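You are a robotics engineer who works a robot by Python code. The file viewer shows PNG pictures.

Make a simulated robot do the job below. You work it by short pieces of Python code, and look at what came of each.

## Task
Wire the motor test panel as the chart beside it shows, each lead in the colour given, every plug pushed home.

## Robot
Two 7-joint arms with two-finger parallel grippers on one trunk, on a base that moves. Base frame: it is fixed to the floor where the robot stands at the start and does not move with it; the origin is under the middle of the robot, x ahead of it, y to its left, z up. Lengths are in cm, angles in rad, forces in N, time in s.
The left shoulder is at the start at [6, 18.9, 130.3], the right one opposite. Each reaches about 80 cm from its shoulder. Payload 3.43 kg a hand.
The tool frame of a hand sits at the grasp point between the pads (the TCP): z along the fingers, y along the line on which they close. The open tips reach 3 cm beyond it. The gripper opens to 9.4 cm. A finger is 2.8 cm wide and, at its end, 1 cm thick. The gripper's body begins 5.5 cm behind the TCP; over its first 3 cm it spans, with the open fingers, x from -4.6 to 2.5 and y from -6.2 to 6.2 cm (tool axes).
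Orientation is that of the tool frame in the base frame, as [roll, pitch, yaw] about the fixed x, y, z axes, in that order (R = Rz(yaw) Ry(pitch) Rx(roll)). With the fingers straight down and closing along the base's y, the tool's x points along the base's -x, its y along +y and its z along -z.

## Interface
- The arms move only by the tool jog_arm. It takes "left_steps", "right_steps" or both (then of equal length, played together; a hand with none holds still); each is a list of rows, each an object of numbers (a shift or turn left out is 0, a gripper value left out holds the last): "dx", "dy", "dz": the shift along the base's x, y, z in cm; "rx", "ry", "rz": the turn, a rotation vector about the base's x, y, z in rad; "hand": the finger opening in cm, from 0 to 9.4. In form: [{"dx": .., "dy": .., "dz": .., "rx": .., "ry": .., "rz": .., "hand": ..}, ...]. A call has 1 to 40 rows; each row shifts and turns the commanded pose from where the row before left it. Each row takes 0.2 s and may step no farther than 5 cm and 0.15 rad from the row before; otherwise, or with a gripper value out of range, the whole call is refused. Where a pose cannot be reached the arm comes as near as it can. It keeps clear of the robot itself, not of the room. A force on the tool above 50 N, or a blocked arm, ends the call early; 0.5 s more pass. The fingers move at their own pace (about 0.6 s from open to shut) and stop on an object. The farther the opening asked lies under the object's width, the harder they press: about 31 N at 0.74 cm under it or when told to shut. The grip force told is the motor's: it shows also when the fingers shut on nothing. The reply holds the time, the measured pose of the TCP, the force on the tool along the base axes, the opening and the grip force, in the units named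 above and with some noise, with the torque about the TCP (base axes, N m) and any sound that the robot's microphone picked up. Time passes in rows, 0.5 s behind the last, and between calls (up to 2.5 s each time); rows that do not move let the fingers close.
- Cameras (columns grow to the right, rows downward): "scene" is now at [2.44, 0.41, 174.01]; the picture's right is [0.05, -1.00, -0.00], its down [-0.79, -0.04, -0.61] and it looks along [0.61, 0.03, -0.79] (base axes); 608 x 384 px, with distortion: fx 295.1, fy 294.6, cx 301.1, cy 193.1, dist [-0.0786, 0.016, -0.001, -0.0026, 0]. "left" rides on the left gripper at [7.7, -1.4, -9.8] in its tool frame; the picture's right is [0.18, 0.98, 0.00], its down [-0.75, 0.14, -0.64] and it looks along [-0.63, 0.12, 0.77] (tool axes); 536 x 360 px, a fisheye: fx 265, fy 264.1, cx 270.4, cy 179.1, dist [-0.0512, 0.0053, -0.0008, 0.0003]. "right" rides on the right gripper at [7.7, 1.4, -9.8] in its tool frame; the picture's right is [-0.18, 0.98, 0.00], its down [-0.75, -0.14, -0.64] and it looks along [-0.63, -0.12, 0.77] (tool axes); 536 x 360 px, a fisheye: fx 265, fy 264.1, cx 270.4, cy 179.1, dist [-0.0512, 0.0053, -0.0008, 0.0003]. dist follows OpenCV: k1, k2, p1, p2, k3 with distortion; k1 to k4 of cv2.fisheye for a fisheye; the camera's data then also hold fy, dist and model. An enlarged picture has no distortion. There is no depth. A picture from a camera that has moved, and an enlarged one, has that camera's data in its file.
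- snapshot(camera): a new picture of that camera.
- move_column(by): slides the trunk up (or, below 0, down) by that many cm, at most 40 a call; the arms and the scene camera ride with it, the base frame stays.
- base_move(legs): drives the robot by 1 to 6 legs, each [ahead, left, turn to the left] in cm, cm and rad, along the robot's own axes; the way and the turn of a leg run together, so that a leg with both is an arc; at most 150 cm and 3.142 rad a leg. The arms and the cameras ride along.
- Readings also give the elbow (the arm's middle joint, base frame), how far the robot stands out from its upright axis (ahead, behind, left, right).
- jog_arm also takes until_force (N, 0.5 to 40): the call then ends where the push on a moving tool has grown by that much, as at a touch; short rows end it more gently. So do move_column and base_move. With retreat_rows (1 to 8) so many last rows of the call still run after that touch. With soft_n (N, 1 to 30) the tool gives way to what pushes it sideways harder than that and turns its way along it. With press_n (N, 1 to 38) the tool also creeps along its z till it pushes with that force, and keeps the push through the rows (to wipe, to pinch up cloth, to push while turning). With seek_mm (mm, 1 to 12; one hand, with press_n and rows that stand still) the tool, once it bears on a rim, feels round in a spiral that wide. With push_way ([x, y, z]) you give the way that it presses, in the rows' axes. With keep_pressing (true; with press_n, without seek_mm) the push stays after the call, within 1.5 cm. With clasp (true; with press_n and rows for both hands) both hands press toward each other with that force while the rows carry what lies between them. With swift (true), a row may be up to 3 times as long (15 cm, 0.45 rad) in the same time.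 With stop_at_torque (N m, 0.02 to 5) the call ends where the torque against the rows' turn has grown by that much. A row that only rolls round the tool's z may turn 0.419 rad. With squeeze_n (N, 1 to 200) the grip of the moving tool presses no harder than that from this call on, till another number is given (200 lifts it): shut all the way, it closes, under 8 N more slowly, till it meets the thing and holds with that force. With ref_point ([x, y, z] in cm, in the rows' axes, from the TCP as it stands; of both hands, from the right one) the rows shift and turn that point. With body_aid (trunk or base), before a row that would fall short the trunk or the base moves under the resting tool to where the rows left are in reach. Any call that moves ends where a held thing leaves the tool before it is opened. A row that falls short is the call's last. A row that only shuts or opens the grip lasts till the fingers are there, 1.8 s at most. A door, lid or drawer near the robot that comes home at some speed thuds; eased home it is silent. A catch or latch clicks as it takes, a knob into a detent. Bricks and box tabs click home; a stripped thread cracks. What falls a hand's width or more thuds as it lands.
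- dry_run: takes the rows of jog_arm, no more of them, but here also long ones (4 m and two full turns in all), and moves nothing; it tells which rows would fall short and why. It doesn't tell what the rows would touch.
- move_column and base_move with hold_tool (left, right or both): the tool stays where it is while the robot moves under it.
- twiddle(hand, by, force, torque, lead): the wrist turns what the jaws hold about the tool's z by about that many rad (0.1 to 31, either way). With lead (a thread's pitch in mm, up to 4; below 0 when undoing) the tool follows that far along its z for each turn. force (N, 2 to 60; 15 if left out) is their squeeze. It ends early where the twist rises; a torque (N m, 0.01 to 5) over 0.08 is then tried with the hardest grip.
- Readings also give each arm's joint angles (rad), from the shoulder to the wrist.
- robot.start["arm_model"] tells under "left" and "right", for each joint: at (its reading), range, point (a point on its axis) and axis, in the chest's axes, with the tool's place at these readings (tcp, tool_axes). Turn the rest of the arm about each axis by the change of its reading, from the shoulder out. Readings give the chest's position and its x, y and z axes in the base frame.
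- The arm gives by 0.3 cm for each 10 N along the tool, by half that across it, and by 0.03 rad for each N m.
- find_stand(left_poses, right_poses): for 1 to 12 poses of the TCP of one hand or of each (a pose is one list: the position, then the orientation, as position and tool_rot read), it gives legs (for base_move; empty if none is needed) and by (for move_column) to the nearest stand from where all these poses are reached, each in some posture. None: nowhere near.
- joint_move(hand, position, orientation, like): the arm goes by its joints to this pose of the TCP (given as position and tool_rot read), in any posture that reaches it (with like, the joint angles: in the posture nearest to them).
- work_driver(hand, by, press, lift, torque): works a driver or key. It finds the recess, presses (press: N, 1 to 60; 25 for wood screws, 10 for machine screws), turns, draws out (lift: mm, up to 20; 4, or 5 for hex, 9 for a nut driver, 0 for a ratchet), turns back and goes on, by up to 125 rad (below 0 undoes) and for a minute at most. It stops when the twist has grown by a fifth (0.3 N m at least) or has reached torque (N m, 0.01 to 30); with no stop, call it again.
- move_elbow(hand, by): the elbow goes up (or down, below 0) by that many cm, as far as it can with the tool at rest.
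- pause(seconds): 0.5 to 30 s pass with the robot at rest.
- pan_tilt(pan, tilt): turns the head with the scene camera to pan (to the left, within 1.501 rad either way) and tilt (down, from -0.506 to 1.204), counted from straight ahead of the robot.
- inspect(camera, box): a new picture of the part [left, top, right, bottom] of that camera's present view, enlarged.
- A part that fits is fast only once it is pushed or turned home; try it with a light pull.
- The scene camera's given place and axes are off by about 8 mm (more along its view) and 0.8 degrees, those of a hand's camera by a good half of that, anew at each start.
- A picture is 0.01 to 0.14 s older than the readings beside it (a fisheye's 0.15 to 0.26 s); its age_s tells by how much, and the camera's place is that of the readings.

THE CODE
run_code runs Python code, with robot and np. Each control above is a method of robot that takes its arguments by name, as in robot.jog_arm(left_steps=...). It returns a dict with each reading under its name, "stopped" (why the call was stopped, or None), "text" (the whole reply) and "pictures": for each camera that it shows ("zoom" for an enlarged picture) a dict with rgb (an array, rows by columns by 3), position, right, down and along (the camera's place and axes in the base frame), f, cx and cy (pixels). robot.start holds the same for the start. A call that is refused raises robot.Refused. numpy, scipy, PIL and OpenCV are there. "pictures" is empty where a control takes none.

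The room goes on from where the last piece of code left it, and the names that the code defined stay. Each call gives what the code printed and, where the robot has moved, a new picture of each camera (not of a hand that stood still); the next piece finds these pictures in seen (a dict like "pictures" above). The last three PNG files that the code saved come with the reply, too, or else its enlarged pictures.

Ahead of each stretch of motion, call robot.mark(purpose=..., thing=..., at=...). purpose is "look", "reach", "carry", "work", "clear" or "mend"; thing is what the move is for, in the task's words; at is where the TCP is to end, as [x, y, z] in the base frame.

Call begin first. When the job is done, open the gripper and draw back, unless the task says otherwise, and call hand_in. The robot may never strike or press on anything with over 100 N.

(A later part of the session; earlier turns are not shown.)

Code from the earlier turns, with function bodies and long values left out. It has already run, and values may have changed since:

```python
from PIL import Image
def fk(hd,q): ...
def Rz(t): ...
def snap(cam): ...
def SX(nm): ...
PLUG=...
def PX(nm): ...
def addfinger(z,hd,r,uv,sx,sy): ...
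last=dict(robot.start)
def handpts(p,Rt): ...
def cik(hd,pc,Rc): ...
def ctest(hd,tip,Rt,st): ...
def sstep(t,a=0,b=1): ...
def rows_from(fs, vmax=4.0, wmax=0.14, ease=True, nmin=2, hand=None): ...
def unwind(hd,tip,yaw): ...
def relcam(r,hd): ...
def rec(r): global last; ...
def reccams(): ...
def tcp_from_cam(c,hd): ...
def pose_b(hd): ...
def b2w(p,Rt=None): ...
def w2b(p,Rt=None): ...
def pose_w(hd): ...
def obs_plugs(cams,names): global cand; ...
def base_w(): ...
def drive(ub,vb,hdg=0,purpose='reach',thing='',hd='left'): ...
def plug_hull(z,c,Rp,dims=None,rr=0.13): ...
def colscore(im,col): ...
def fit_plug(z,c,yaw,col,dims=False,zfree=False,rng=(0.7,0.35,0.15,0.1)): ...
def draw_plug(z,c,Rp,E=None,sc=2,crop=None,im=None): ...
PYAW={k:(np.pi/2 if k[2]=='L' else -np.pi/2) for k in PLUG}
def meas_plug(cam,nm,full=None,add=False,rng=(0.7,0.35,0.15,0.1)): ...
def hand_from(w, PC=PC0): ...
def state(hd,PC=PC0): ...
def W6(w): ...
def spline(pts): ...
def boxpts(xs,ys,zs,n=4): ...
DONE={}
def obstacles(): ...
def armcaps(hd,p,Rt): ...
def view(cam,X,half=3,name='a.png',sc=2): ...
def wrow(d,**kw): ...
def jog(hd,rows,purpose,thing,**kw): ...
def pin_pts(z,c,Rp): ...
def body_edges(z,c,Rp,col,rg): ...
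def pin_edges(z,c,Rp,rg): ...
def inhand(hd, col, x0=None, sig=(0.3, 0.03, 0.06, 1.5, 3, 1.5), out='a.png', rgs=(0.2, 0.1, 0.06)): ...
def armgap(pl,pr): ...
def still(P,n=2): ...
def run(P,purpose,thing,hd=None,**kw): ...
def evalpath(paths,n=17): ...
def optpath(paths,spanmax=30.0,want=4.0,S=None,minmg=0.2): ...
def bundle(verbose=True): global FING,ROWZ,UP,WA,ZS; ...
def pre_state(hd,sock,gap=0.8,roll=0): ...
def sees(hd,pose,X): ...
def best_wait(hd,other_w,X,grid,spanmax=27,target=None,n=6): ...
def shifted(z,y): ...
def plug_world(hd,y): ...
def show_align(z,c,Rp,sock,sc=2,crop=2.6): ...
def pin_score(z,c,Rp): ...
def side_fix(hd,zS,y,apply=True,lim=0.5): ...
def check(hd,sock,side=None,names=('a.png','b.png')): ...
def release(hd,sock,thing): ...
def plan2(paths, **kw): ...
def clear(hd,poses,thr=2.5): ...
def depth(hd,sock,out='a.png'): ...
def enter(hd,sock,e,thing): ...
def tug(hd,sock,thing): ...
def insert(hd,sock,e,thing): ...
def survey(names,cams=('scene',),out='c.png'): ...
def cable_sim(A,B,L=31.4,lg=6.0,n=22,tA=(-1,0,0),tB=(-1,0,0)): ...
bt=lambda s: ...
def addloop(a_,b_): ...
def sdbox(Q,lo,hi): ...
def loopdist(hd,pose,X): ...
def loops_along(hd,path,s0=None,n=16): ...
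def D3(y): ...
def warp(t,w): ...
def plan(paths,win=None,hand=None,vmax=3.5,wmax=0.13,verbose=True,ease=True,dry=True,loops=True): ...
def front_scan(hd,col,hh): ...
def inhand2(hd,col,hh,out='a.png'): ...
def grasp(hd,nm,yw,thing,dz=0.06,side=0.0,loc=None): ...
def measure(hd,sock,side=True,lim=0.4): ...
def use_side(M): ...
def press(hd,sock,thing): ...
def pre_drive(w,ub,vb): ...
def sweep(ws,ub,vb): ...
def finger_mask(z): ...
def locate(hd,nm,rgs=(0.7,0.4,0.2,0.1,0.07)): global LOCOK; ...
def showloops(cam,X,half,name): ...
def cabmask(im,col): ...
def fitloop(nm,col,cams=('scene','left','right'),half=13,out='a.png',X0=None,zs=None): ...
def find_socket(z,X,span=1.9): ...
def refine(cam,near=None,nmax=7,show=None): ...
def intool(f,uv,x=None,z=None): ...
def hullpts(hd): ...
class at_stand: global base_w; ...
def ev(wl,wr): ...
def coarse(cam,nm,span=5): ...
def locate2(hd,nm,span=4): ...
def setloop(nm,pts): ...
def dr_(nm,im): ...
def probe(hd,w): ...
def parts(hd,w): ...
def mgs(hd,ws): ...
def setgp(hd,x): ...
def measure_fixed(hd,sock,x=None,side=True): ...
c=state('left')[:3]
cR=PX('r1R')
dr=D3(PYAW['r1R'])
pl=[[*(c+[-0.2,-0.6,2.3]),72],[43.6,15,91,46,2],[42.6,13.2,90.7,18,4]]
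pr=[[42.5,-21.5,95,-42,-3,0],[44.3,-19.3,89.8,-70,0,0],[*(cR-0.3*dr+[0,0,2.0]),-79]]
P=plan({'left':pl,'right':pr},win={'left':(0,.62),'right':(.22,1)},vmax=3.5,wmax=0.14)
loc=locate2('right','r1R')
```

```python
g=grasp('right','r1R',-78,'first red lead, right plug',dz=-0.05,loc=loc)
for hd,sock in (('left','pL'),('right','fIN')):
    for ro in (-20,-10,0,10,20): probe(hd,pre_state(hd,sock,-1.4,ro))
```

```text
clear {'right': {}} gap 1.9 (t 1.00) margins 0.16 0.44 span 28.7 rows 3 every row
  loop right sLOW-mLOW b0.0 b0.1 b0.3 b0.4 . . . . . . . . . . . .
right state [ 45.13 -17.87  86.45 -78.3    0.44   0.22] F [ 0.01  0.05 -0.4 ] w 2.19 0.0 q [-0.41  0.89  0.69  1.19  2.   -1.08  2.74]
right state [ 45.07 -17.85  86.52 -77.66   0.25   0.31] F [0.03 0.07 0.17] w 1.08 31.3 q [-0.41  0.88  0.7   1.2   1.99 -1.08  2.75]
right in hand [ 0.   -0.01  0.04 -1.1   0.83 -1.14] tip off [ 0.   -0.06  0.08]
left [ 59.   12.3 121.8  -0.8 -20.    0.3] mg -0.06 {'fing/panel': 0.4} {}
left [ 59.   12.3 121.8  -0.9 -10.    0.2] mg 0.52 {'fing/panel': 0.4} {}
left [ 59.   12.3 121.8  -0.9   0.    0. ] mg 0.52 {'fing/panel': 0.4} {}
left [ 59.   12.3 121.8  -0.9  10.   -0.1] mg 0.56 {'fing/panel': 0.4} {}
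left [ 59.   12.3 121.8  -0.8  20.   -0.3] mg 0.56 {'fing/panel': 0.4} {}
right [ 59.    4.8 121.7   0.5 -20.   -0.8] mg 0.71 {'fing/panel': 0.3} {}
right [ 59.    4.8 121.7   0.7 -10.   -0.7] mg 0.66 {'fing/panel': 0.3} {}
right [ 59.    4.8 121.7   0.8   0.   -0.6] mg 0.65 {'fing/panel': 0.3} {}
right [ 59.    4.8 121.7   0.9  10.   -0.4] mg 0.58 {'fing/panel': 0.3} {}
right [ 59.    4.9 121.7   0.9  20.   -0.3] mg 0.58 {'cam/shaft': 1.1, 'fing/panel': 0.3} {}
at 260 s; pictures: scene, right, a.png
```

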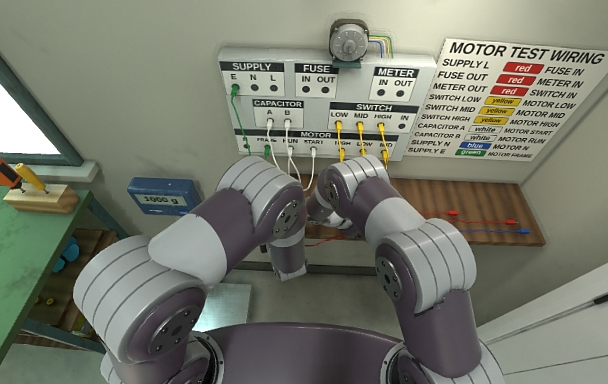

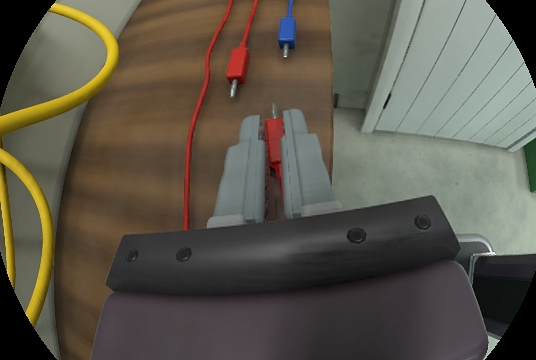

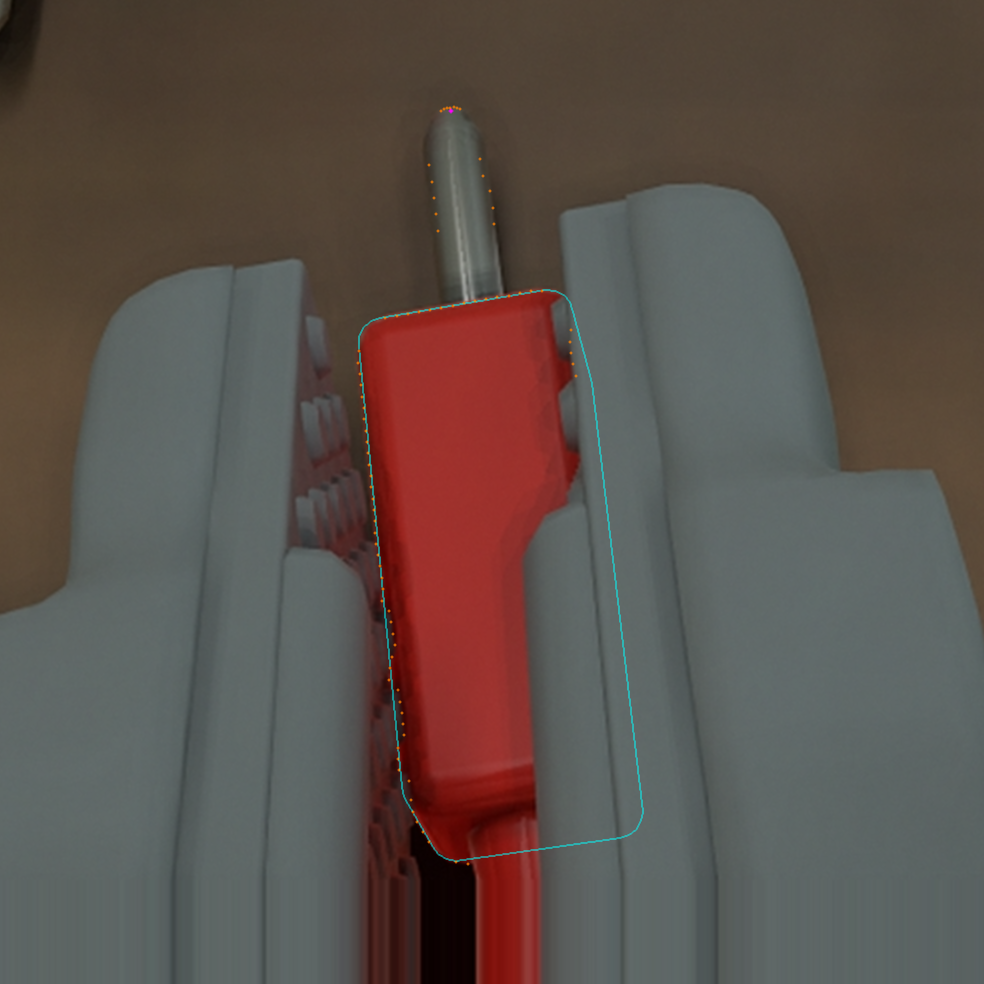

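```python
c=state('right')[:3]
wl=pre_state('left','pL',0.7,5)
o=best_wait('right',wl,SX('pL')-[1,0,0],([46,49],[-6,-9,-12],[120,123],[0,12],[-20,-10]),spanmax=25,n=3)
pr=[[*(c+[-0.5,0,2.3]),-73],[42,-16.5,93,-42,-2,0],[41,-14.5,103,-10,-9,0],[42,-11.5,116,-2,-12,0],[48,-9,122.5,0,-12,0]]
pl=[[42.5,13.4,91.3,11,5,0],[41.8,13.2,94,7,7,0],[40.5,12.8,103,5,12,0],[41,12.5,116,2,12,0],[47,12.4,123,0,7,0],[53,12.3,122.3,-1,5,0],wl]
P=plan({'left':pl,'right':pr},win={'right':(0,0.9)},vmax=4)
```

```text
10.8 (49, -6, 120, 0, -10) 7.2 0.38 True [59. 64.]
10.8 (49, -6, 123, 0, -20) 5.1 0.36 True [58. 62.]
10.8 (49, -9, 123, 0, -10) 9.4 0.35 True [55. 88.]
clear {'left': {'fing/panel': 2.5}, 'right': {}} gap 1.7 (t 0.00) margins 0.15 0.19 span 28.7 rows 18 every row is in reach
at 260 s; pictures: scene
```

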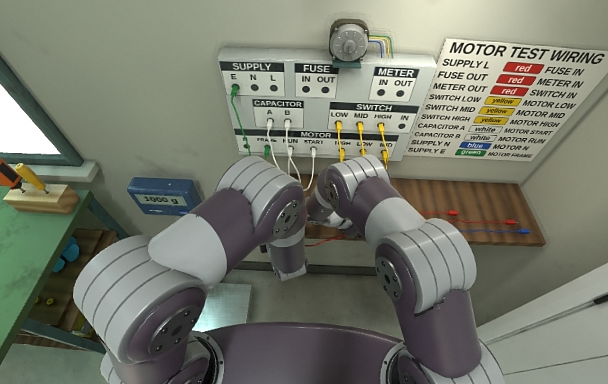

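```python
pr[-1]=[48.5,-7.5,122.5,0,-10,0]
P=plan({'left':pl,'right':pr},win={'right':(0,0.9)},vmax=4)
assert P['ok'] and P['span']<30
r=run(still(P,2),'carry','first red lead to SUPPLY L',hd='left')
M=measure('left','pL')
```

```text
clear {'left': {'fing/panel': 2.5}, 'right': {}} gap 1.7 (t 0.00) margins 0.15 0.19 span 28.7 rows 18 every row is in reach
left state [ 56.88  12.56 121.72  -1.07   5.24   0.44] F [ 0.56 -0.32 -0.2 ] w 1.08 30.5 q [-0.29  0.17  0.18  1.82  1.64 -0.27  1.58]
right state [ 48.74  -7.8  122.29  -0.31  -9.77  -0.14] F [-0.25  0.11  0.02] w 1.08 30.9 q [-0.39 -0.05  0.17  2.11  1.59 -0.42  1.65]
left refined ['pL', 'pN', 'fIN', 'fOUT', 'pE'] [ 0.09  0.2  -0.11] rms 0.007
left in hand [ 0.03 -0.01 -0.07  0.82 -0.02  0.59] tip off [ 0.03  0.02 -0.08]
right refined ['pL', 'pN', 'fIN', 'fOUT', 'pE', 'cA'] [-0.09  0.06  0.06] rms 0.006
side view: shift along ray -0.02 ->  [-0.01  0.    0.02] score 0.63 0.28
tip-socket [-0.6   0.39 -0.18]
at 264 s; pictures: scene, right, left, a.png
```

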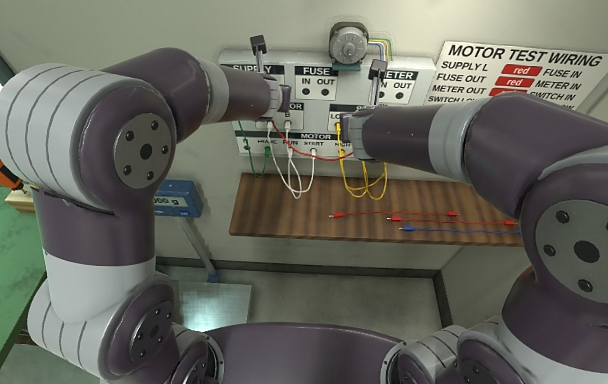

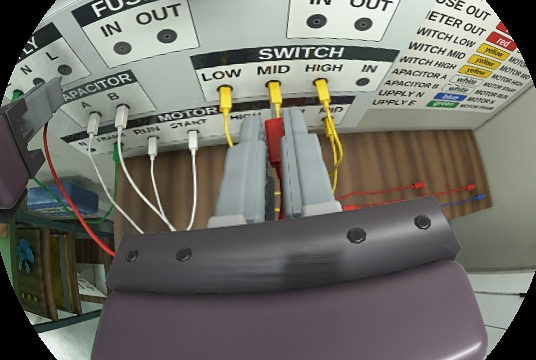

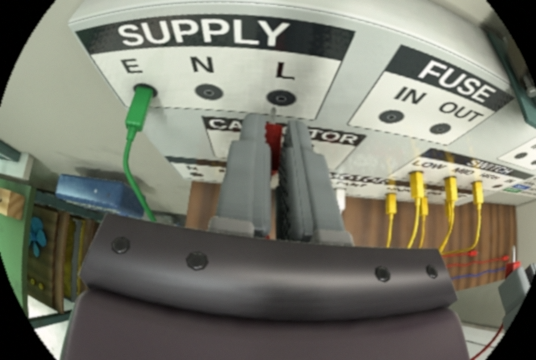

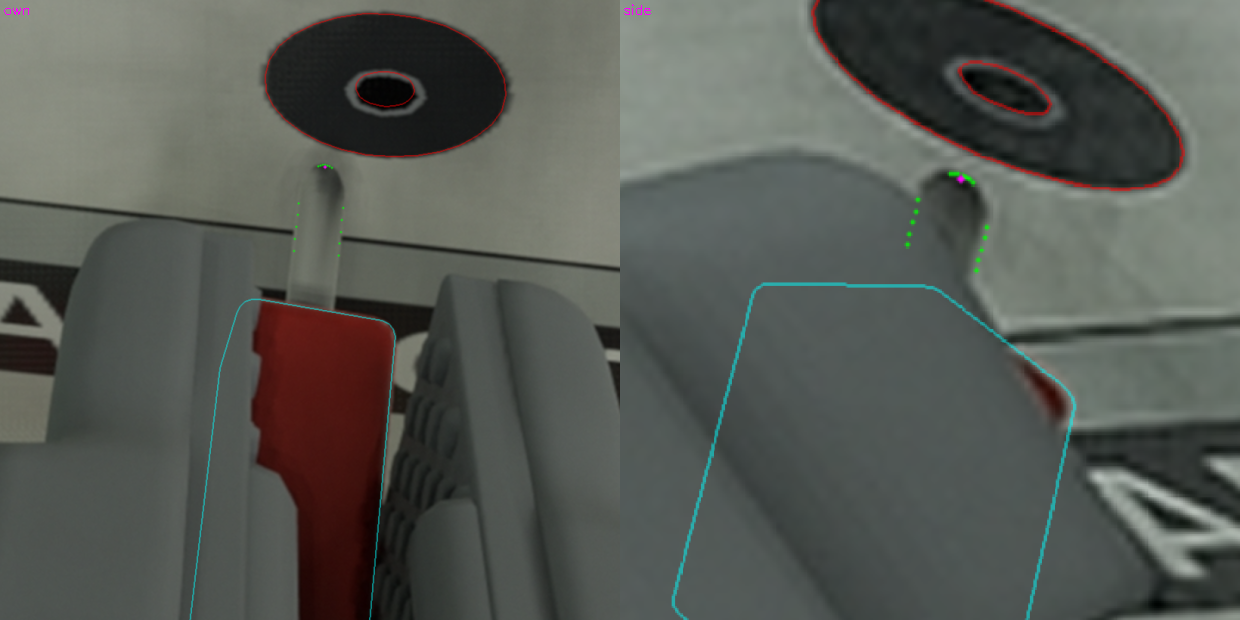

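```python
ok=insert('left','pL',M['e']-[0,0,0.02],'red plug in SUPPLY L')
```

```text
left state [ 58.09  12.13 121.93  -0.79   4.68  -0.23] F [-2.37  2.05 -2.4 ] w 1.08 30.6 q [-0.29  0.25  0.1   1.8   1.77 -0.27  1.45]
left refined ['pL', 'pN', 'fIN', 'fOUT', 'pE'] [-0.01  0.21 -0.13] rms 0.006
tip-socket [ 0.51 -0.01 -0.02]
left state [ 58.94  12.21 121.76  -0.53   5.1   -0.85] F [-6.58  1.44  1.3 ] w 1.08 30.9 q [-0.29  0.3   0.06  1.77  1.87 -0.28  1.35]
STOPPED stopped in row 10 (left hand): the force on the tool changed by as much as was asked; the commanded pose now lies on the row's line, as far along as the tool got
['heard: snap', "stopped in row 10 (left hand): the force on the tool changed by as much as was asked; the commanded pose now lies on the row's line, as far along as the tool got"]
left state [ 58.81  12.21 121.75  -0.68   5.12  -0.61] F [3.   1.69 1.02] w 1.08 30.8 q [-0.29  0.29  0.07  1.78  1.83 -0.28  1.39]
left refined ['pN', 'fIN', 'fOUT', 'pE'] [0.16 0.11 0.05] rms 0.006
tip-socket [ 1.41 -0.02 -0.04]
HOME
at 269 s; pictures: scene, left, a.png
```

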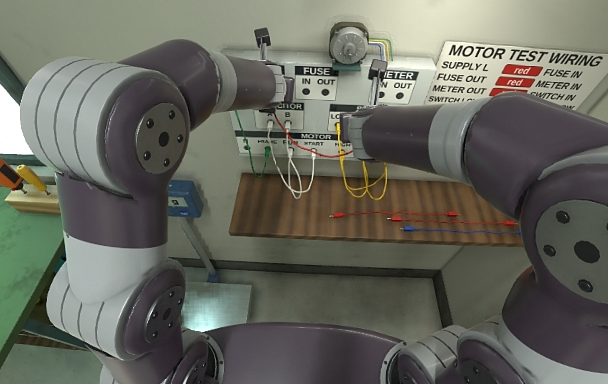

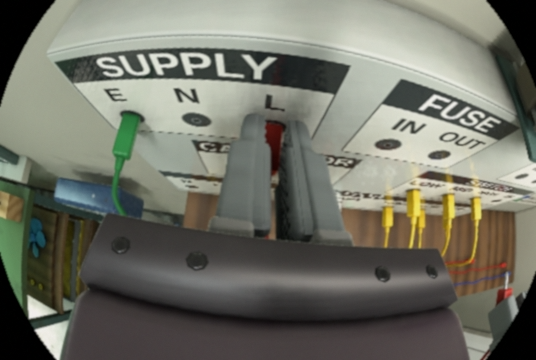

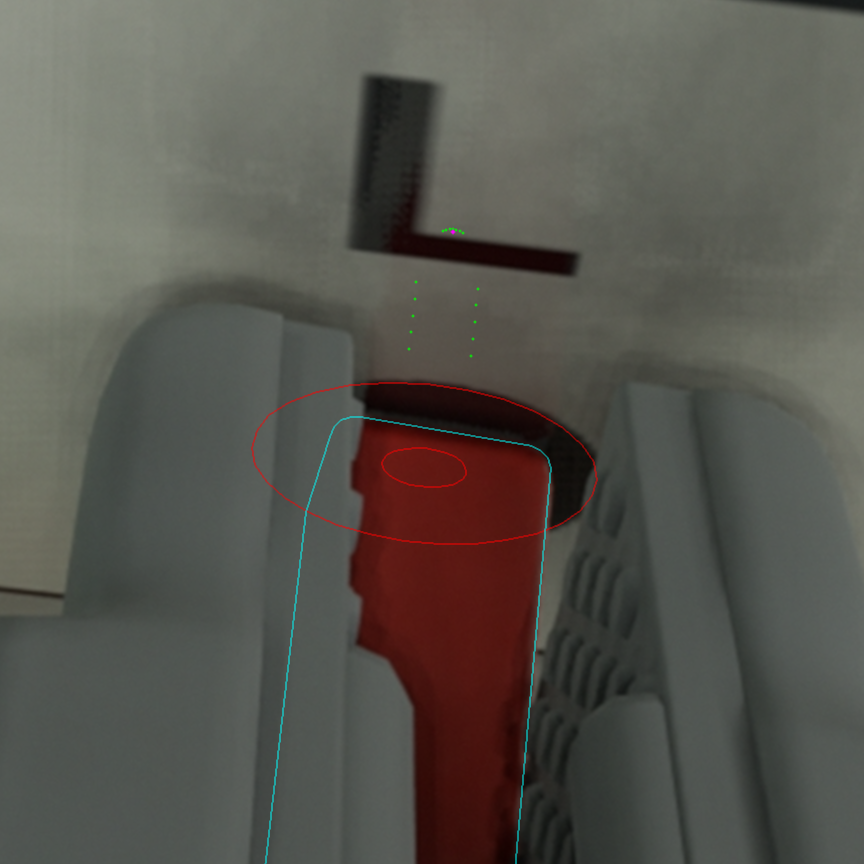

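```python
JUST={'left':'pL'}
s=state('left'); wr=pre_state('right','fIN',0.7,-10)
pl=[s+[-2.6,0,1.8,0,0,0],[50.5,13,126.5,0,6,0],[44.5,17,126,0,12,0],[43,23,122,0,15,0]]
pr=[[49.5,-2,123.5,0,-10,0],[52,4.3,123.3,0,-10,0],[54.8,4.8,122.2,1,-10,0],wr]
P=plan({'left':pl,'right':pr},win={'left':(0,0.8),'right':(0.33,1)},vmax=3.5)
print(sees('left',hand_from(W6(pl[-1])),SX('fIN')-[1,0,0]))
```

```text
clear {'left': {'fing/panel': 0.5}, 'right': {'fing/panel': 2.4}} gap 5.4 (t 0.57) margins 0.07 0.30 span 22.9 rows 10 every row is in reach
(True, array([459.15,  24.35]))
at 269 s; pictures: scene
```

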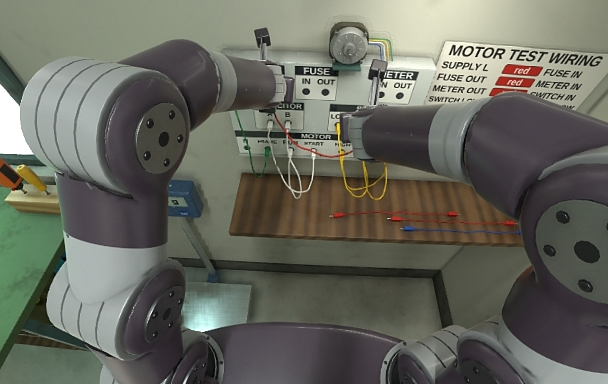

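```python
pl=[s+[-2.6,0,1.8,0,0,0],[51,13,126,0,6,0],[47,17,125.3,0,12,0],[45.5,23,122.8,0,15,0]]
P=plan({'left':pl,'right':pr},win={'left':(0,0.8),'right':(0.33,1)},vmax=3.5)
assert P['ok']
release('left','pL','red plug in SUPPLY L')
P=plan({'left':pl,'right':pr},win={'left':(0,0.8),'right':(0.33,1)},vmax=3.5,verbose=False)
r=run(still(P,2),'carry','first red lead to FUSE IN',hd='right'); JUST={}
M=measure('right','fIN')
```

```text
clear {'left': {'fing/panel': 0.5}, 'right': {'fing/panel': 2.4}} gap 4.6 (t 0.57) margins 0.14 0.30 span 22.4 rows 9 every row is in reach
left state [ 58.7   11.99 121.8   -0.72   4.99  -1.05] F [0.4  0.41 0.15] w 2.19 0.1 q [-0.29  0.29  0.06  1.78  1.87 -0.28  1.35]
left state [ 45.39  22.99 122.73  -0.19  14.98  -0.  ] F [ 0.06 -0.09 -0.05] w 2.19 0.1 q [-0.11 -0.19  0.12  2.29  1.37 -0.24  1.62]
right state [ 56.82   5.02 121.81   0.85  -9.85  -0.6 ] F [ 0.3  -0.17 -0.25] w 1.08 31.0 q [-0.58  0.34  0.14  1.58  1.95 -0.6   1.36]
right refined ['fIN', 'fOUT', 'pL', 'pN', 'sLOW'] [0.06 0.   0.11] rms 0.004
right in hand [ 0.01 -0.01  0.04 -1.08  1.01 -0.08] tip off [ 0.01 -0.01  0.09]
left refined ['fIN', 'pL', 'pN', 'cB', 'cA', 'pE'] [-0.05  0.23 -0.06] rms 0.007
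side view: shift along ray -0.40 ->  [-0.21  0.03  0.34] score 0.22 0.16
tip-socket [-0.7   0.25  0.24]
at 274 s; pictures: scene, right, left, a.png
```

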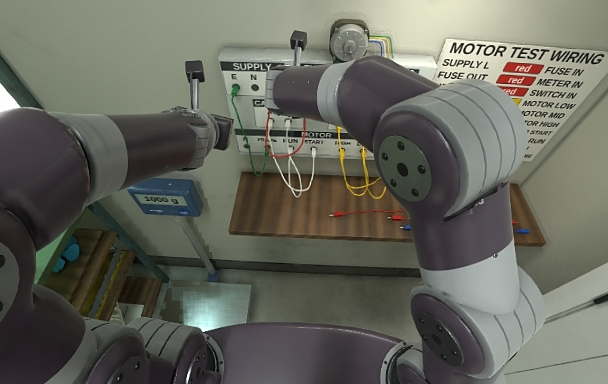

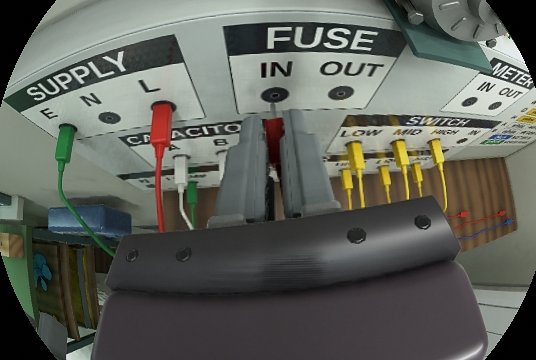

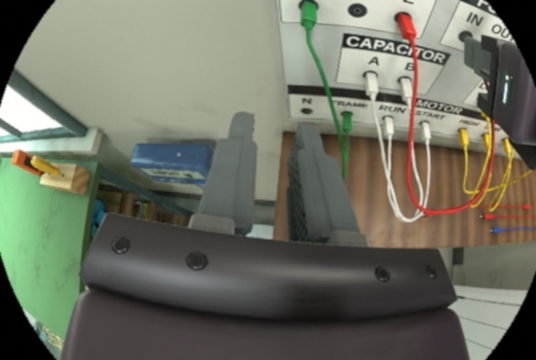

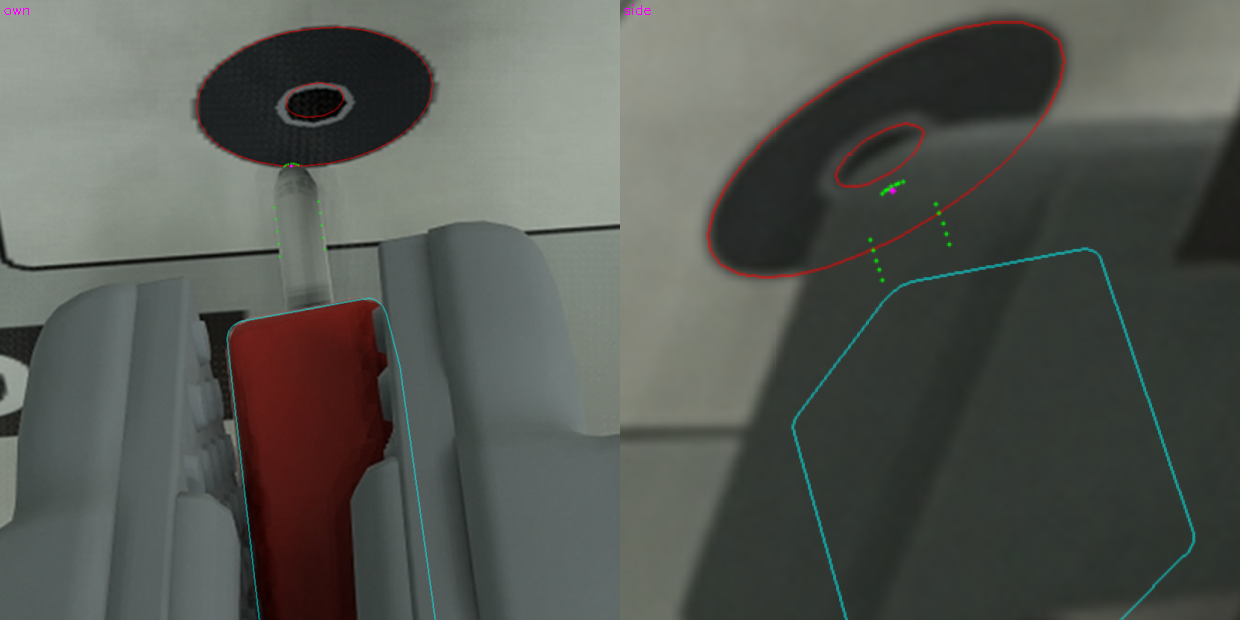

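```python
ok=insert('right','fIN',M['e']-[0,0,0.05],'red plug in FUSE IN')
```

```text
right state [ 58.18   4.73 121.65   0.95  -9.85  -0.32] F [-1.83 -0.45  4.  ] w 1.08 31.0 q [-0.56  0.38  0.13  1.54  1.95 -0.58  1.34]
right refined ['fIN', 'fOUT', 'pL', 'pN', 'sLOW'] [-0.02  0.06  0.1 ] rms 0.005
tip-socket [0.56 0.02 0.08]
right state [ 58.93   4.8  121.75   0.39 -10.    -1.07] F [-7.81 -0.36  1.9 ] w 1.08 31.0 q [-0.55  0.42  0.11  1.5   2.01 -0.59  1.27]
STOPPED stopped in row 10 (right hand): the force on the tool changed by as much as was asked; the commanded pose now lies on the row's line, as far along as the tool got
['heard: snap', "stopped in row 10 (right hand): the force on the tool changed by as much as was asked; the commanded pose now lies on the row's line, as far along as the tool got"]
right state [ 58.87   4.69 121.76   0.86  -9.95  -0.41] F [-0.64  0.7   2.73] w 1.08 30.9 q [-0.55  0.4   0.12  1.52  1.97 -0.58  1.31]
right refined ['fOUT', 'pL', 'pN', 'sLOW', 'cA'] [ 0.07  0.09 -0.  ] rms 0.007
tip-socket [1.34 0.02 0.09]
HOME
at 280 s; pictures: scene, right, a.png
```

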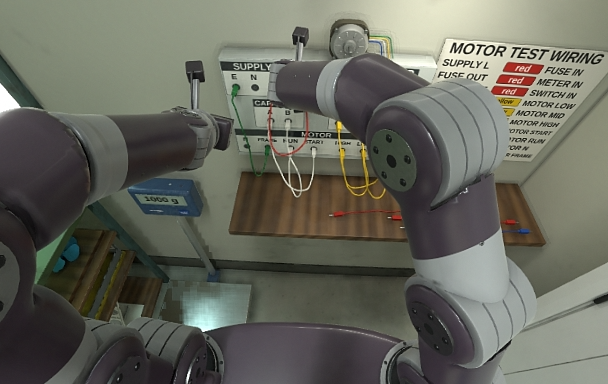

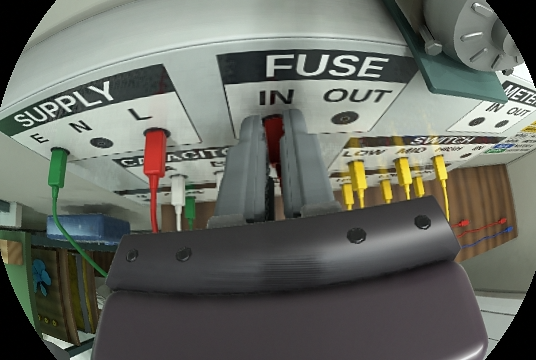

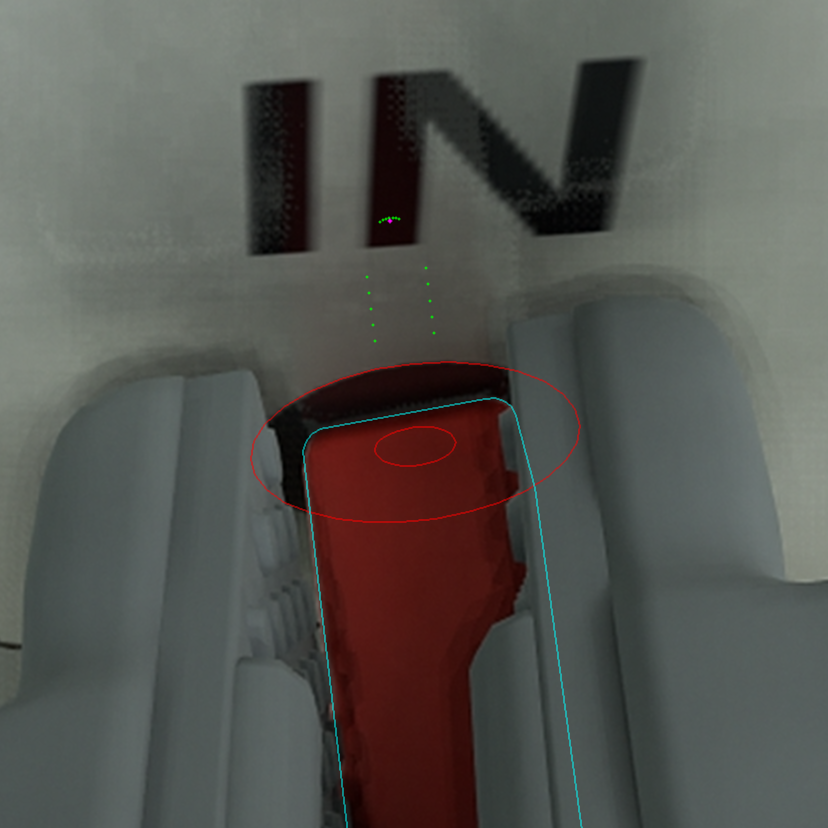

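```python
r=jog('right',[wrow([-0.12,0,0]),dict(dx=0),dict(dx=0)],'work','red plug in FUSE IN',until_force=4)
e=depth('right','fIN')
```

```text
right state [ 58.95   4.68 121.66   1.    -9.98  -0.16] F [3.25 0.65 4.06] w 1.08 30.8 q [-0.56  0.39  0.13  1.52  1.95 -0.58  1.33]
STOPPED stopped in row 3 (right hand): the force on the tool changed by as much as was asked; the commanded pose now lies on the row's line, as far along as the tool got
["stopped in row 3 (right hand): the force on the tool changed by as much as was asked; the commanded pose now lies on the row's line, as far along as the tool got"]
right refined ['fOUT', 'pL', 'pN', 'sLOW', 'cA'] [-0.02  0.09  0.08] rms 0.004
tip-socket [1.34 0.02 0.08]
at 281 s; pictures: scene, a.png
```

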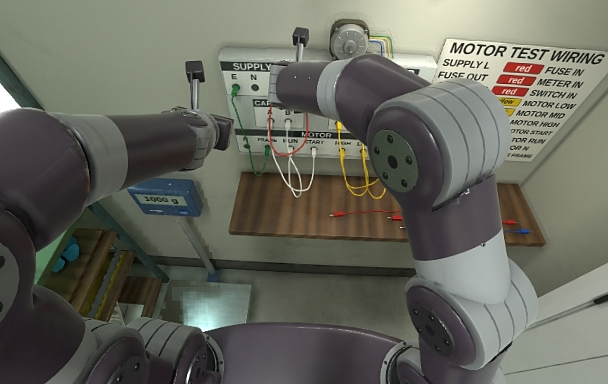

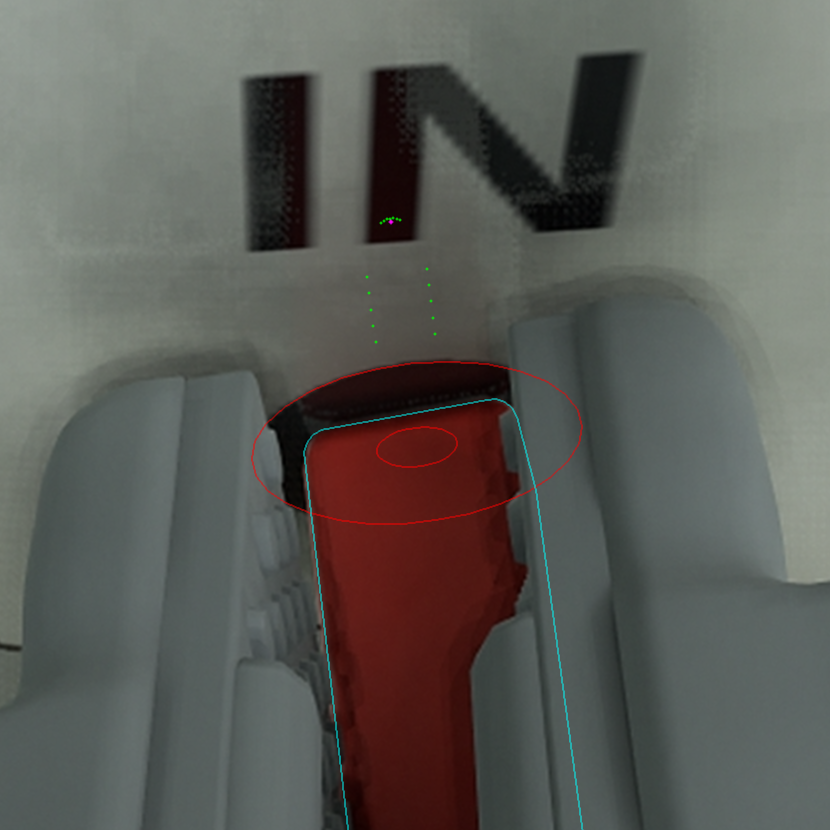

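```python
addloop('pL','fIN')
for st in ((0,-24),(0,-27),(0,-30),(2,-27),(2,-30),(-2,-28),(4,-29)):
    with at_stand(*st):
        print(st,'L pick r3,r2,b',mgs('left',[[49.1,-6.1,86.5,87],[48.6,-23.9,86.5,78],[45.3,-27.3,86.5,78]]),
          'wait',mgs('left',[[46.2,-10.9,90.7,20,3],[45,-28.7,90.7,20,3],[42.6,-32,90.7,18,4]]),
          'ins',mgs('left',[[58.9,0.3,121.7,0,-5],[58.9,-17.25,121.7,0,10]]),
          '| R pick',mgs('right',[[51.2,-42.2,86.5,-76],[48.7,-60,86.5,-76],[45.5,-63.4,86.5,-78]]),
          'ins',mgs('right',[[58.9,-12.73,121.7,0,0],[58.9,-20.26,112.1,0,-10]]))
```

```text
(0, -24) L pick r3,r2,b [0.51, 0.49, 0.44] wait [0.14, 0.47, 0.51] ins [-1.74, 0.51] | R pick [0.54, 0.41, 0.33] ins [0.72, 0.75]
(0, -27) L pick r3,r2,b [0.51, 0.52, 0.46] wait [0.1, 0.4, 0.44] ins [-1.72, 0.5] | R pick [0.54, 0.41, 0.33] ins [0.74, 0.76]
(0, -30) L pick r3,r2,b [0.52, 0.52, 0.49] wait [0.06, 0.34, 0.37] ins [-1.75, 0.52] | R pick [0.56, 0.41, 0.33] ins [0.7, 0.8]
(2, -27) L pick r3,r2,b [0.49, 0.5, 0.44] wait [0.06, 0.37, 0.41] ins [-1.64, 0.44] | R pick [0.52, 0.35, 0.28] ins [0.73, 0.74]
(2, -30) L pick r3,r2,b [0.48, 0.49, 0.46] wait [0.03, 0.29, 0.34] ins [-1.69, 0.45] | R pick [0.52, 0.37, 0.28] ins [0.74, 0.79]
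(-2, -28) L pick r3,r2,b [0.54, 0.55, 0.49] wait [0.13, 0.42, 0.44] ins [-1.85, 0.56] | R pick [0.58, 0.47, 0.39] ins [0.68, 0.82]
(4, -29) L pick r3,r2,b [0.42, 0.47, 0.43] wait [0.01, 0.3, 0.34] ins [-1.57, 0.42] | R pick [0.49, 0.3, 0.22] ins [0.74, 0.75]
at 281 s; pictures: none, as the robot has not moved
```

```python
for st in ((-2,-22),(-2,-25)):
  with at_stand(*st):
    print(st)
    for ro in (0,5,10,15,20): probe('left',[58.9,0.3,121.74,0,ro])
    for ro in (-15,-5,5): probe('right',[58.9,-12.73,121.74,0,ro])
    probe('right',[45.5,-63.4,86.5,-78]); probe('right',[48.7,-60,86.5,-76]); probe('left',[49.1,-6.1,86.5,87]); probe('left',[48.6,-23.9,86.5,78])
```

```text
(-2, -22)
left [ 58.9   0.3 121.7   0.    0. ] mg -1.96 {'fing/panel': 0.5} {}
left [ 58.9   0.3 121.7   0.    5. ] mg -3.18 {'fing/panel': 0.5} {}
left [ 58.9   0.3 121.7   0.   10. ] mg 0.51 {'fing/panel': 0.5} {}
left [ 58.9   0.3 121.7   0.   15. ] mg 0.48 {'cam/shaft': 2.3, 'fing/panel': 0.5} {}
left [ 58.9   0.3 121.7   0.   20. ] mg 0.51 {'cam/shaft': 2.0, 'fing/panel': 0.5} {}
right [ 58.9 -12.7 121.7   0.  -15. ] mg 0.77 {'fing/panel': 0.5} {}
right [ 58.9 -12.7 121.7   0.   -5. ] mg 0.72 {'fing/panel': 0.5} {}
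right [ 58.9 -12.7 121.7   0.    5. ] mg 0.7 {'fing/panel': 0.5} {}
right [ 45.5 -63.4  86.5 -78. ] mg 0.41 {} {}
right [ 48.7 -60.   86.5 -76. ] mg 0.48 {} {}
left [49.1 -6.1 86.5 87. ] mg 0.54 {} {'sMIDb': np.float64(0.0), 'sMIDc': np.float64(-0.4)}
left [ 48.6 -23.9  86.5  78. ] mg -9.0 {} {}
(-2, -25)
left [ 58.9   0.3 121.7   0.    0. ] mg -1.81 {'fing/panel': 0.5} {}
left [ 58.9   0.3 121.7   0.    5. ] mg -1.86 {'fing/panel': 0.5} {}
left [ 58.9   0.3 121.7   0.   10. ] mg 0.44 {'fing/panel': 0.5} {}
left [ 58.9   0.3 121.7   0.   15. ] mg 0.48 {'cam/shaft': 2.3, 'fing/panel': 0.5} {}
left [ 58.9   0.3 121.7   0.   20. ] mg 0.51 {'cam/shaft': 2.0, 'fing/panel': 0.5} {}
right [ 58.9 -12.7 121.7   0.  -15. ] mg 0.74 {'fing/panel': 0.5} {}
right [ 58.9 -12.7 121.7   0.   -5. ] mg 0.73 {'fing/panel': 0.5} {}
right [ 58.9 -12.7 121.7   0.    5. ] mg 0.72 {'fing/panel': 0.5} {}
right [ 45.5 -63.4  86.5 -78. ] mg 0.39 {} {}
right [ 48.7 -60.   86.5 -76. ] mg 0.48 {} {}
left [49.1 -6.1 86.5 87. ] mg 0.54 {} {'sMIDb': np.float64(0.0), 'sMIDc': np.float64(-0.4)}
left [ 48.6 -23.9  86.5  78. ] mg 0.49 {} {}
at 281 s; pictures: none, as the robot has not moved
```

```python
print(obstacles().keys()); 
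for k,v in obstacles().items():
    if k not in DONE: print(k,np.round(v,1).tolist())
print({k:last[k] for k in last if 'stand' in k or 'elbow' in k})
def links(hd,w):
    p,Rt=hand_from(W6(w)); u0,v0,t0=base_w(); zc=last['chest position'][2]; q,mg=cik(hd,Rz(-t0)@(p-[u0,v0,zc]),Rz(-t0)@Rt)
    return fk(hd,q)[2]@Rz(t0).T+[u0,v0,zc]
with at_stand(-2,-25):
    for w in ([43,-40,118,0,-10],[43,-58,104,-14,-8],[45,-60,94,-42,-3],[48.7,-60,86.5,-76],[45.5,-63.4,86.5,-78],[43,-58,102,-10,-9]):
        print(w,links('right',w).round(0)[[0,2,3,4,5]].tolist())
Image.fromarray(snap('scene')['rgb']).resize((1216,768)).save('a.png')
```

```text
dict_keys(['panel', 'wall', 'rwall', 'shelf', 'motor', 'shaft', 'mFRAME', 'pE', 'mHIGH', 'sHIGH', 'mLOW', 'sLOW', 'mMID', 'sMID', 'mRUN', 'cB', 'mSTART', 'cA', 'pL'])
panel [[60.4, -23.6, 99.3], [70.0, 24.6, 129.3]]
wall [[64.8, -99.0, 0.0], [99.0, 99.0, 200.0]]
rwall [[0.0, -99.0, 0.0], [99.0, -69.5, 200.0]]
shelf [[41.7, -69.0, 80.0], [70.0, 25.0, 85.9]]
motor [[57.6, -7.8, 129.0], [70.0, 0.3, 137.5]]
shaft [[55.7, -4.3, 132.8], [60.0, -3.3, 133.8]]
{'left_elbow': [-4.28, 21.36, 150.11], 'right_elbow': [19.14, -0.89, 145.18], 'stands out': [62.6, 25.5, 26.2, 27.8]}
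[43, -40, 118, 0, -10] [[4.0, -44.0, 109.0], [1.0, -45.0, 134.0], [4.0, -44.0, 150.0], [12.0, -41.0, 146.0], [24.0, -38.0, 132.0]]
[43, -58, 104, -14, -8] [[4.0, -44.0, 109.0], [10.0, -46.0, 133.0], [20.0, -50.0, 145.0], [24.0, -51.0, 136.0], [25.0, -51.0, 118.0]]
[45, -60, 94, -42, -3] [[4.0, -44.0, 109.0], [4.0, -44.0, 134.0], [20.0, -46.0, 133.0], [26.0, -46.0, 126.0], [31.0, -47.0, 108.0]]
[48.7, -60, 86.5, -76] [[4.0, -44.0, 109.0], [14.0, -43.0, 131.0], [28.0, -42.0, 123.0], [35.0, -42.0, 117.0], [44.0, -42.0, 101.0]]
[45.5, -63.4, 86.5, -78] [[4.0, -44.0, 109.0], [13.0, -44.0, 132.0], [27.0, -44.0, 124.0], [34.0, -45.0, 117.0], [42.0, -45.0, 101.0]]
[43, -58, 102, -10, -9] [[4.0, -44.0, 109.0], [10.0, -47.0, 133.0], [22.0, -51.0, 143.0], [25.0, -53.0, 134.0], [25.0, -53.0, 116.0]]
at 281 s; pictures: a.png
```

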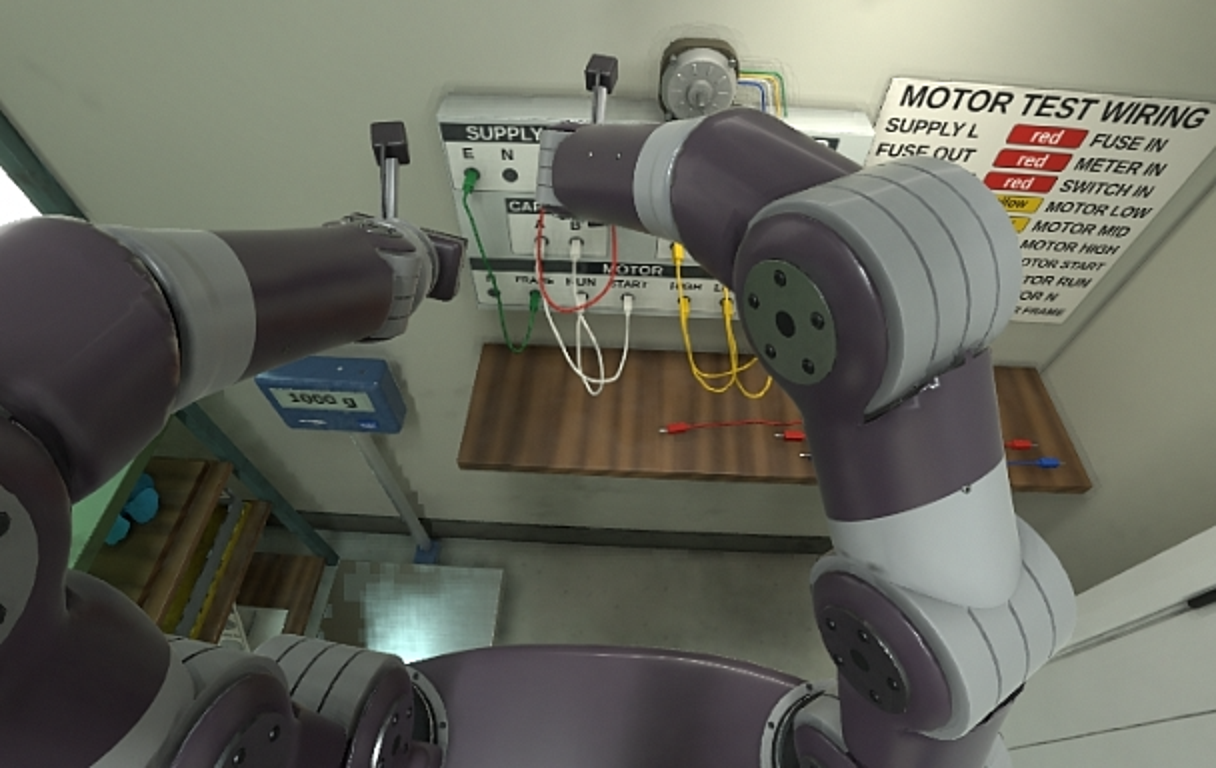

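```python
JUST={'right':'fIN'}
showloops('left',np.array([50,8,114.]),12,'a.png')
s=state('right')
pr=[s+[-2.6,0,1.8,0,0,0],[51,4,126.3,0,-10,0],[45,-6,124,0,-10,0],[43,-17,115,-8,-10,0]]
pl=[[43,21,118,8,14,0],[41,15,109,22,12,0]]
P=plan({'left':pl,'right':pr},win={'left':(0.35,1)},vmax=4)
sweep({'left':pl[-1],'right':pr[-1]},-2,-25)
```

```text
clear {'left': {}, 'right': {'fing/panel': 0.4}} gap 5.6 (t 0.13) margins 0.14 0.15 span 31.5 rows 10 every row is in reach
  loop right pL-fIN f0.5 f0.4 . . . . . . . . . . . . . .
 sweep left {} {'pE-mFRAME': np.float64(6.2), 'sHIGH-mHIGH': np.float64(9.3), 'sLOW-mLOW': np.float64(8.4), 'sMID-mMID': np.float64(8.6), 'cB-mRUN': np.float64(7.3), 'cA-mSTART': np.float64(6.5), 'pL-fIN': np.float64(5.5)}
 sweep right {} {'pE-mFRAME': np.float64(30.5), 'sHIGH-mHIGH': np.float64(10.8), 'sLOW-mLOW': np.float64(14.5), 'sMID-mMID': np.float64(11.5), 'cB-mRUN': np.float64(24.1), 'cA-mSTART': np.float64(23.0), 'pL-fIN': np.float64(19.0)}
at 281 s; pictures: scene, a.png
```

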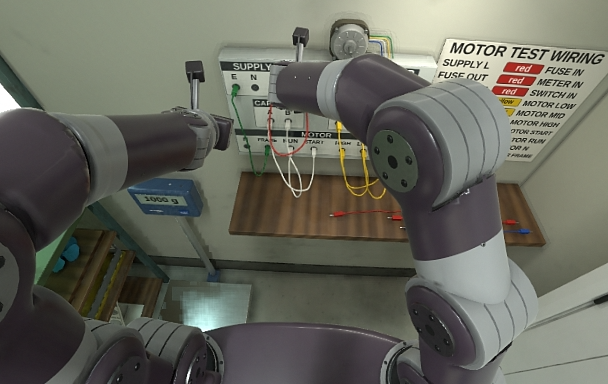

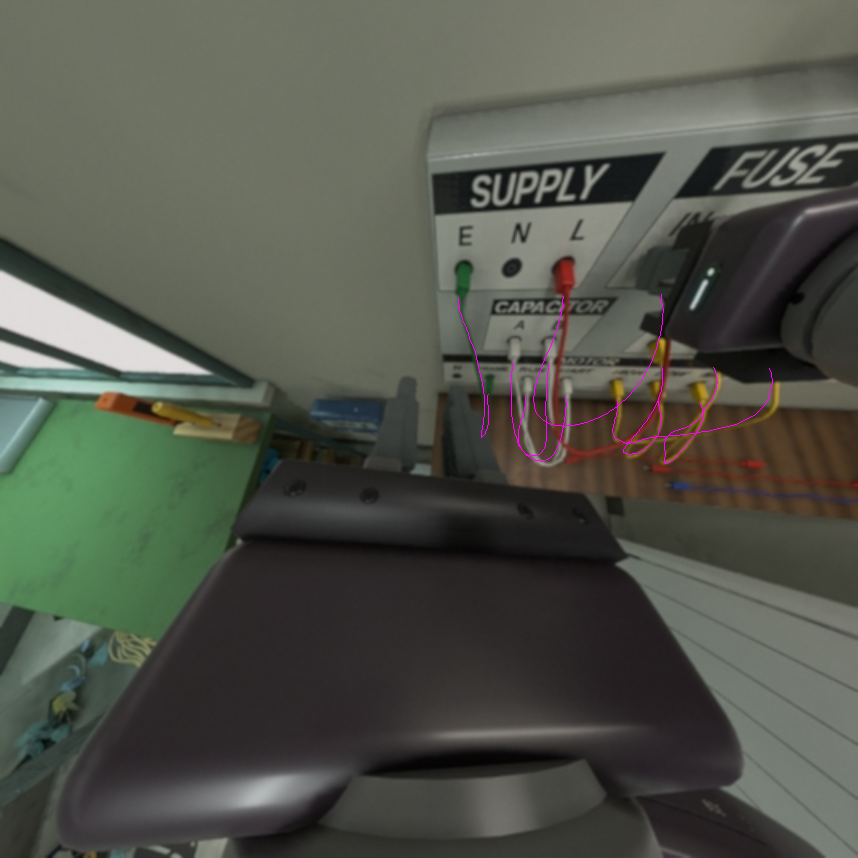

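```python
setloop('pL-fIN',np.array([[56.7,12.33,121.74],[53.7,12.4,121],[50.8,12.4,119.5],[48.2,12,117.5],[46.3,10.7,115.4],[45.6,8.5,114.4],[46.3,6.3,115.4],[48.2,5,117.5],[50.8,4.7,119.5],[53.7,4.75,121],[56.7,4.82,121.74]]))
fitloop('pL-fIN','r',cams=('scene','left'),out='a.png',half=10)
P=plan({'left':pl,'right':pr},win={'left':(0.35,1)},vmax=4)
sweep({'left':pl[-1],'right':pr[-1]},-2,-25)
```

```text
pL-fIN [[56.7, 12.3, 121.7], [53.6, 12.3, 121.2], [50.6, 12.4, 119.9], [47.8, 12.1, 118.4], [45.3, 11.1, 116.8], [44.3, 8.2, 116.2], [45.7, 5.5, 117.1], [48.1, 4.2, 118.6], [51.0, 4.2, 120.0], [54.0, 4.5, 121.1]]
clear {'left': {}, 'right': {'fing/panel': 0.4}} gap 5.6 (t 0.13) margins 0.14 0.15 span 31.5 rows 10 every row is in reach
  loop right pL-fIN f0.5 f0.5 . . . . . . . . . . . . . .
 sweep left {} {'pE-mFRAME': np.float64(6.2), 'sHIGH-mHIGH': np.float64(9.3), 'sLOW-mLOW': np.float64(8.4), 'sMID-mMID': np.float64(8.6), 'cB-mRUN': np.float64(7.3), 'cA-mSTART': np.float64(6.5), 'pL-fIN': np.float64(5.4)}
 sweep right {} {'pE-mFRAME': np.float64(30.5), 'sHIGH-mHIGH': np.float64(10.8), 'sLOW-mLOW': np.float64(14.5), 'sMID-mMID': np.float64(11.5), 'cB-mRUN': np.float64(24.1), 'cA-mSTART': np.float64(23.0), 'pL-fIN': np.float64(17.2)}
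at 281 s; pictures: scene, a.png
```

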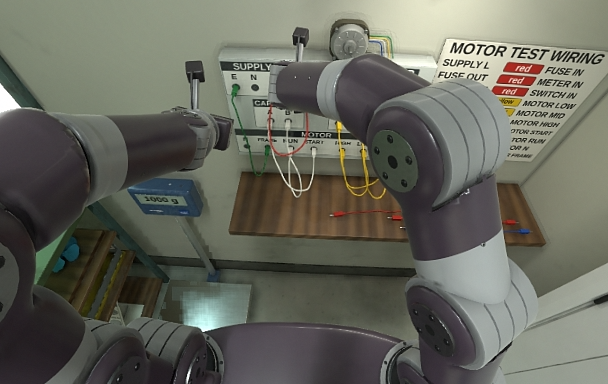

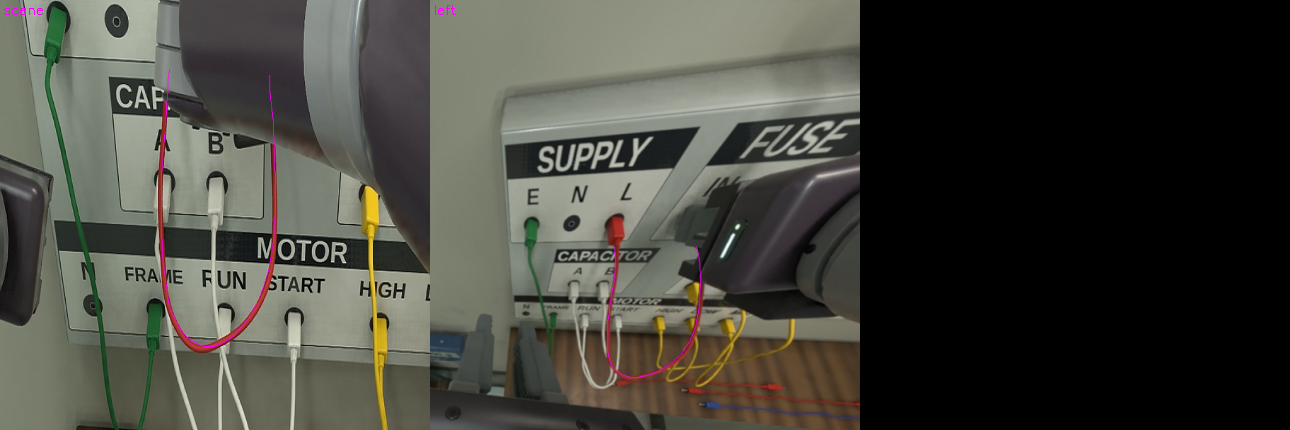

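```python
release('right','fIN','red plug in FUSE IN')
P=plan({'left':pl,'right':pr},win={'left':(0.35,1)},vmax=4,verbose=False)
r=run(P,'clear','red plug in FUSE IN',hd='right'); JUST={}
r=drive(-2,-25,purpose='reach',thing='second red lead',hd='left')
print(state('left'),state('right'))
```

```text
right state [ 58.86   4.54 121.64   0.95  -9.96  -0.11] F [0.73 0.06 0.51] w 2.18 0.0 q [-0.56  0.39  0.13  1.52  1.95 -0.58  1.33]
left state [ 41.07  15.1  108.86  22.08  12.36   0.08] F [-0.13  0.57 -0.5 ] w 2.19 0.0 q [-0.67  0.07  0.5   2.15  1.51 -0.89  2.37]
right state [ 42.81 -16.74 115.18  -8.03 -10.25  -0.06] F [-0.09  0.03 -0.1 ] w 2.18 0.0 q [-0.2  -0.31  0.53  2.27  0.99 -0.46  2.27]
drive None [ -1.97 -24.27   0.01]
[ 41.41 -12.5  108.93  21.88  12.3    0.04] [ 43.13 -44.37 115.19  -8.35 -10.    -0.05]
at 287 s; pictures: scene, right, left
```

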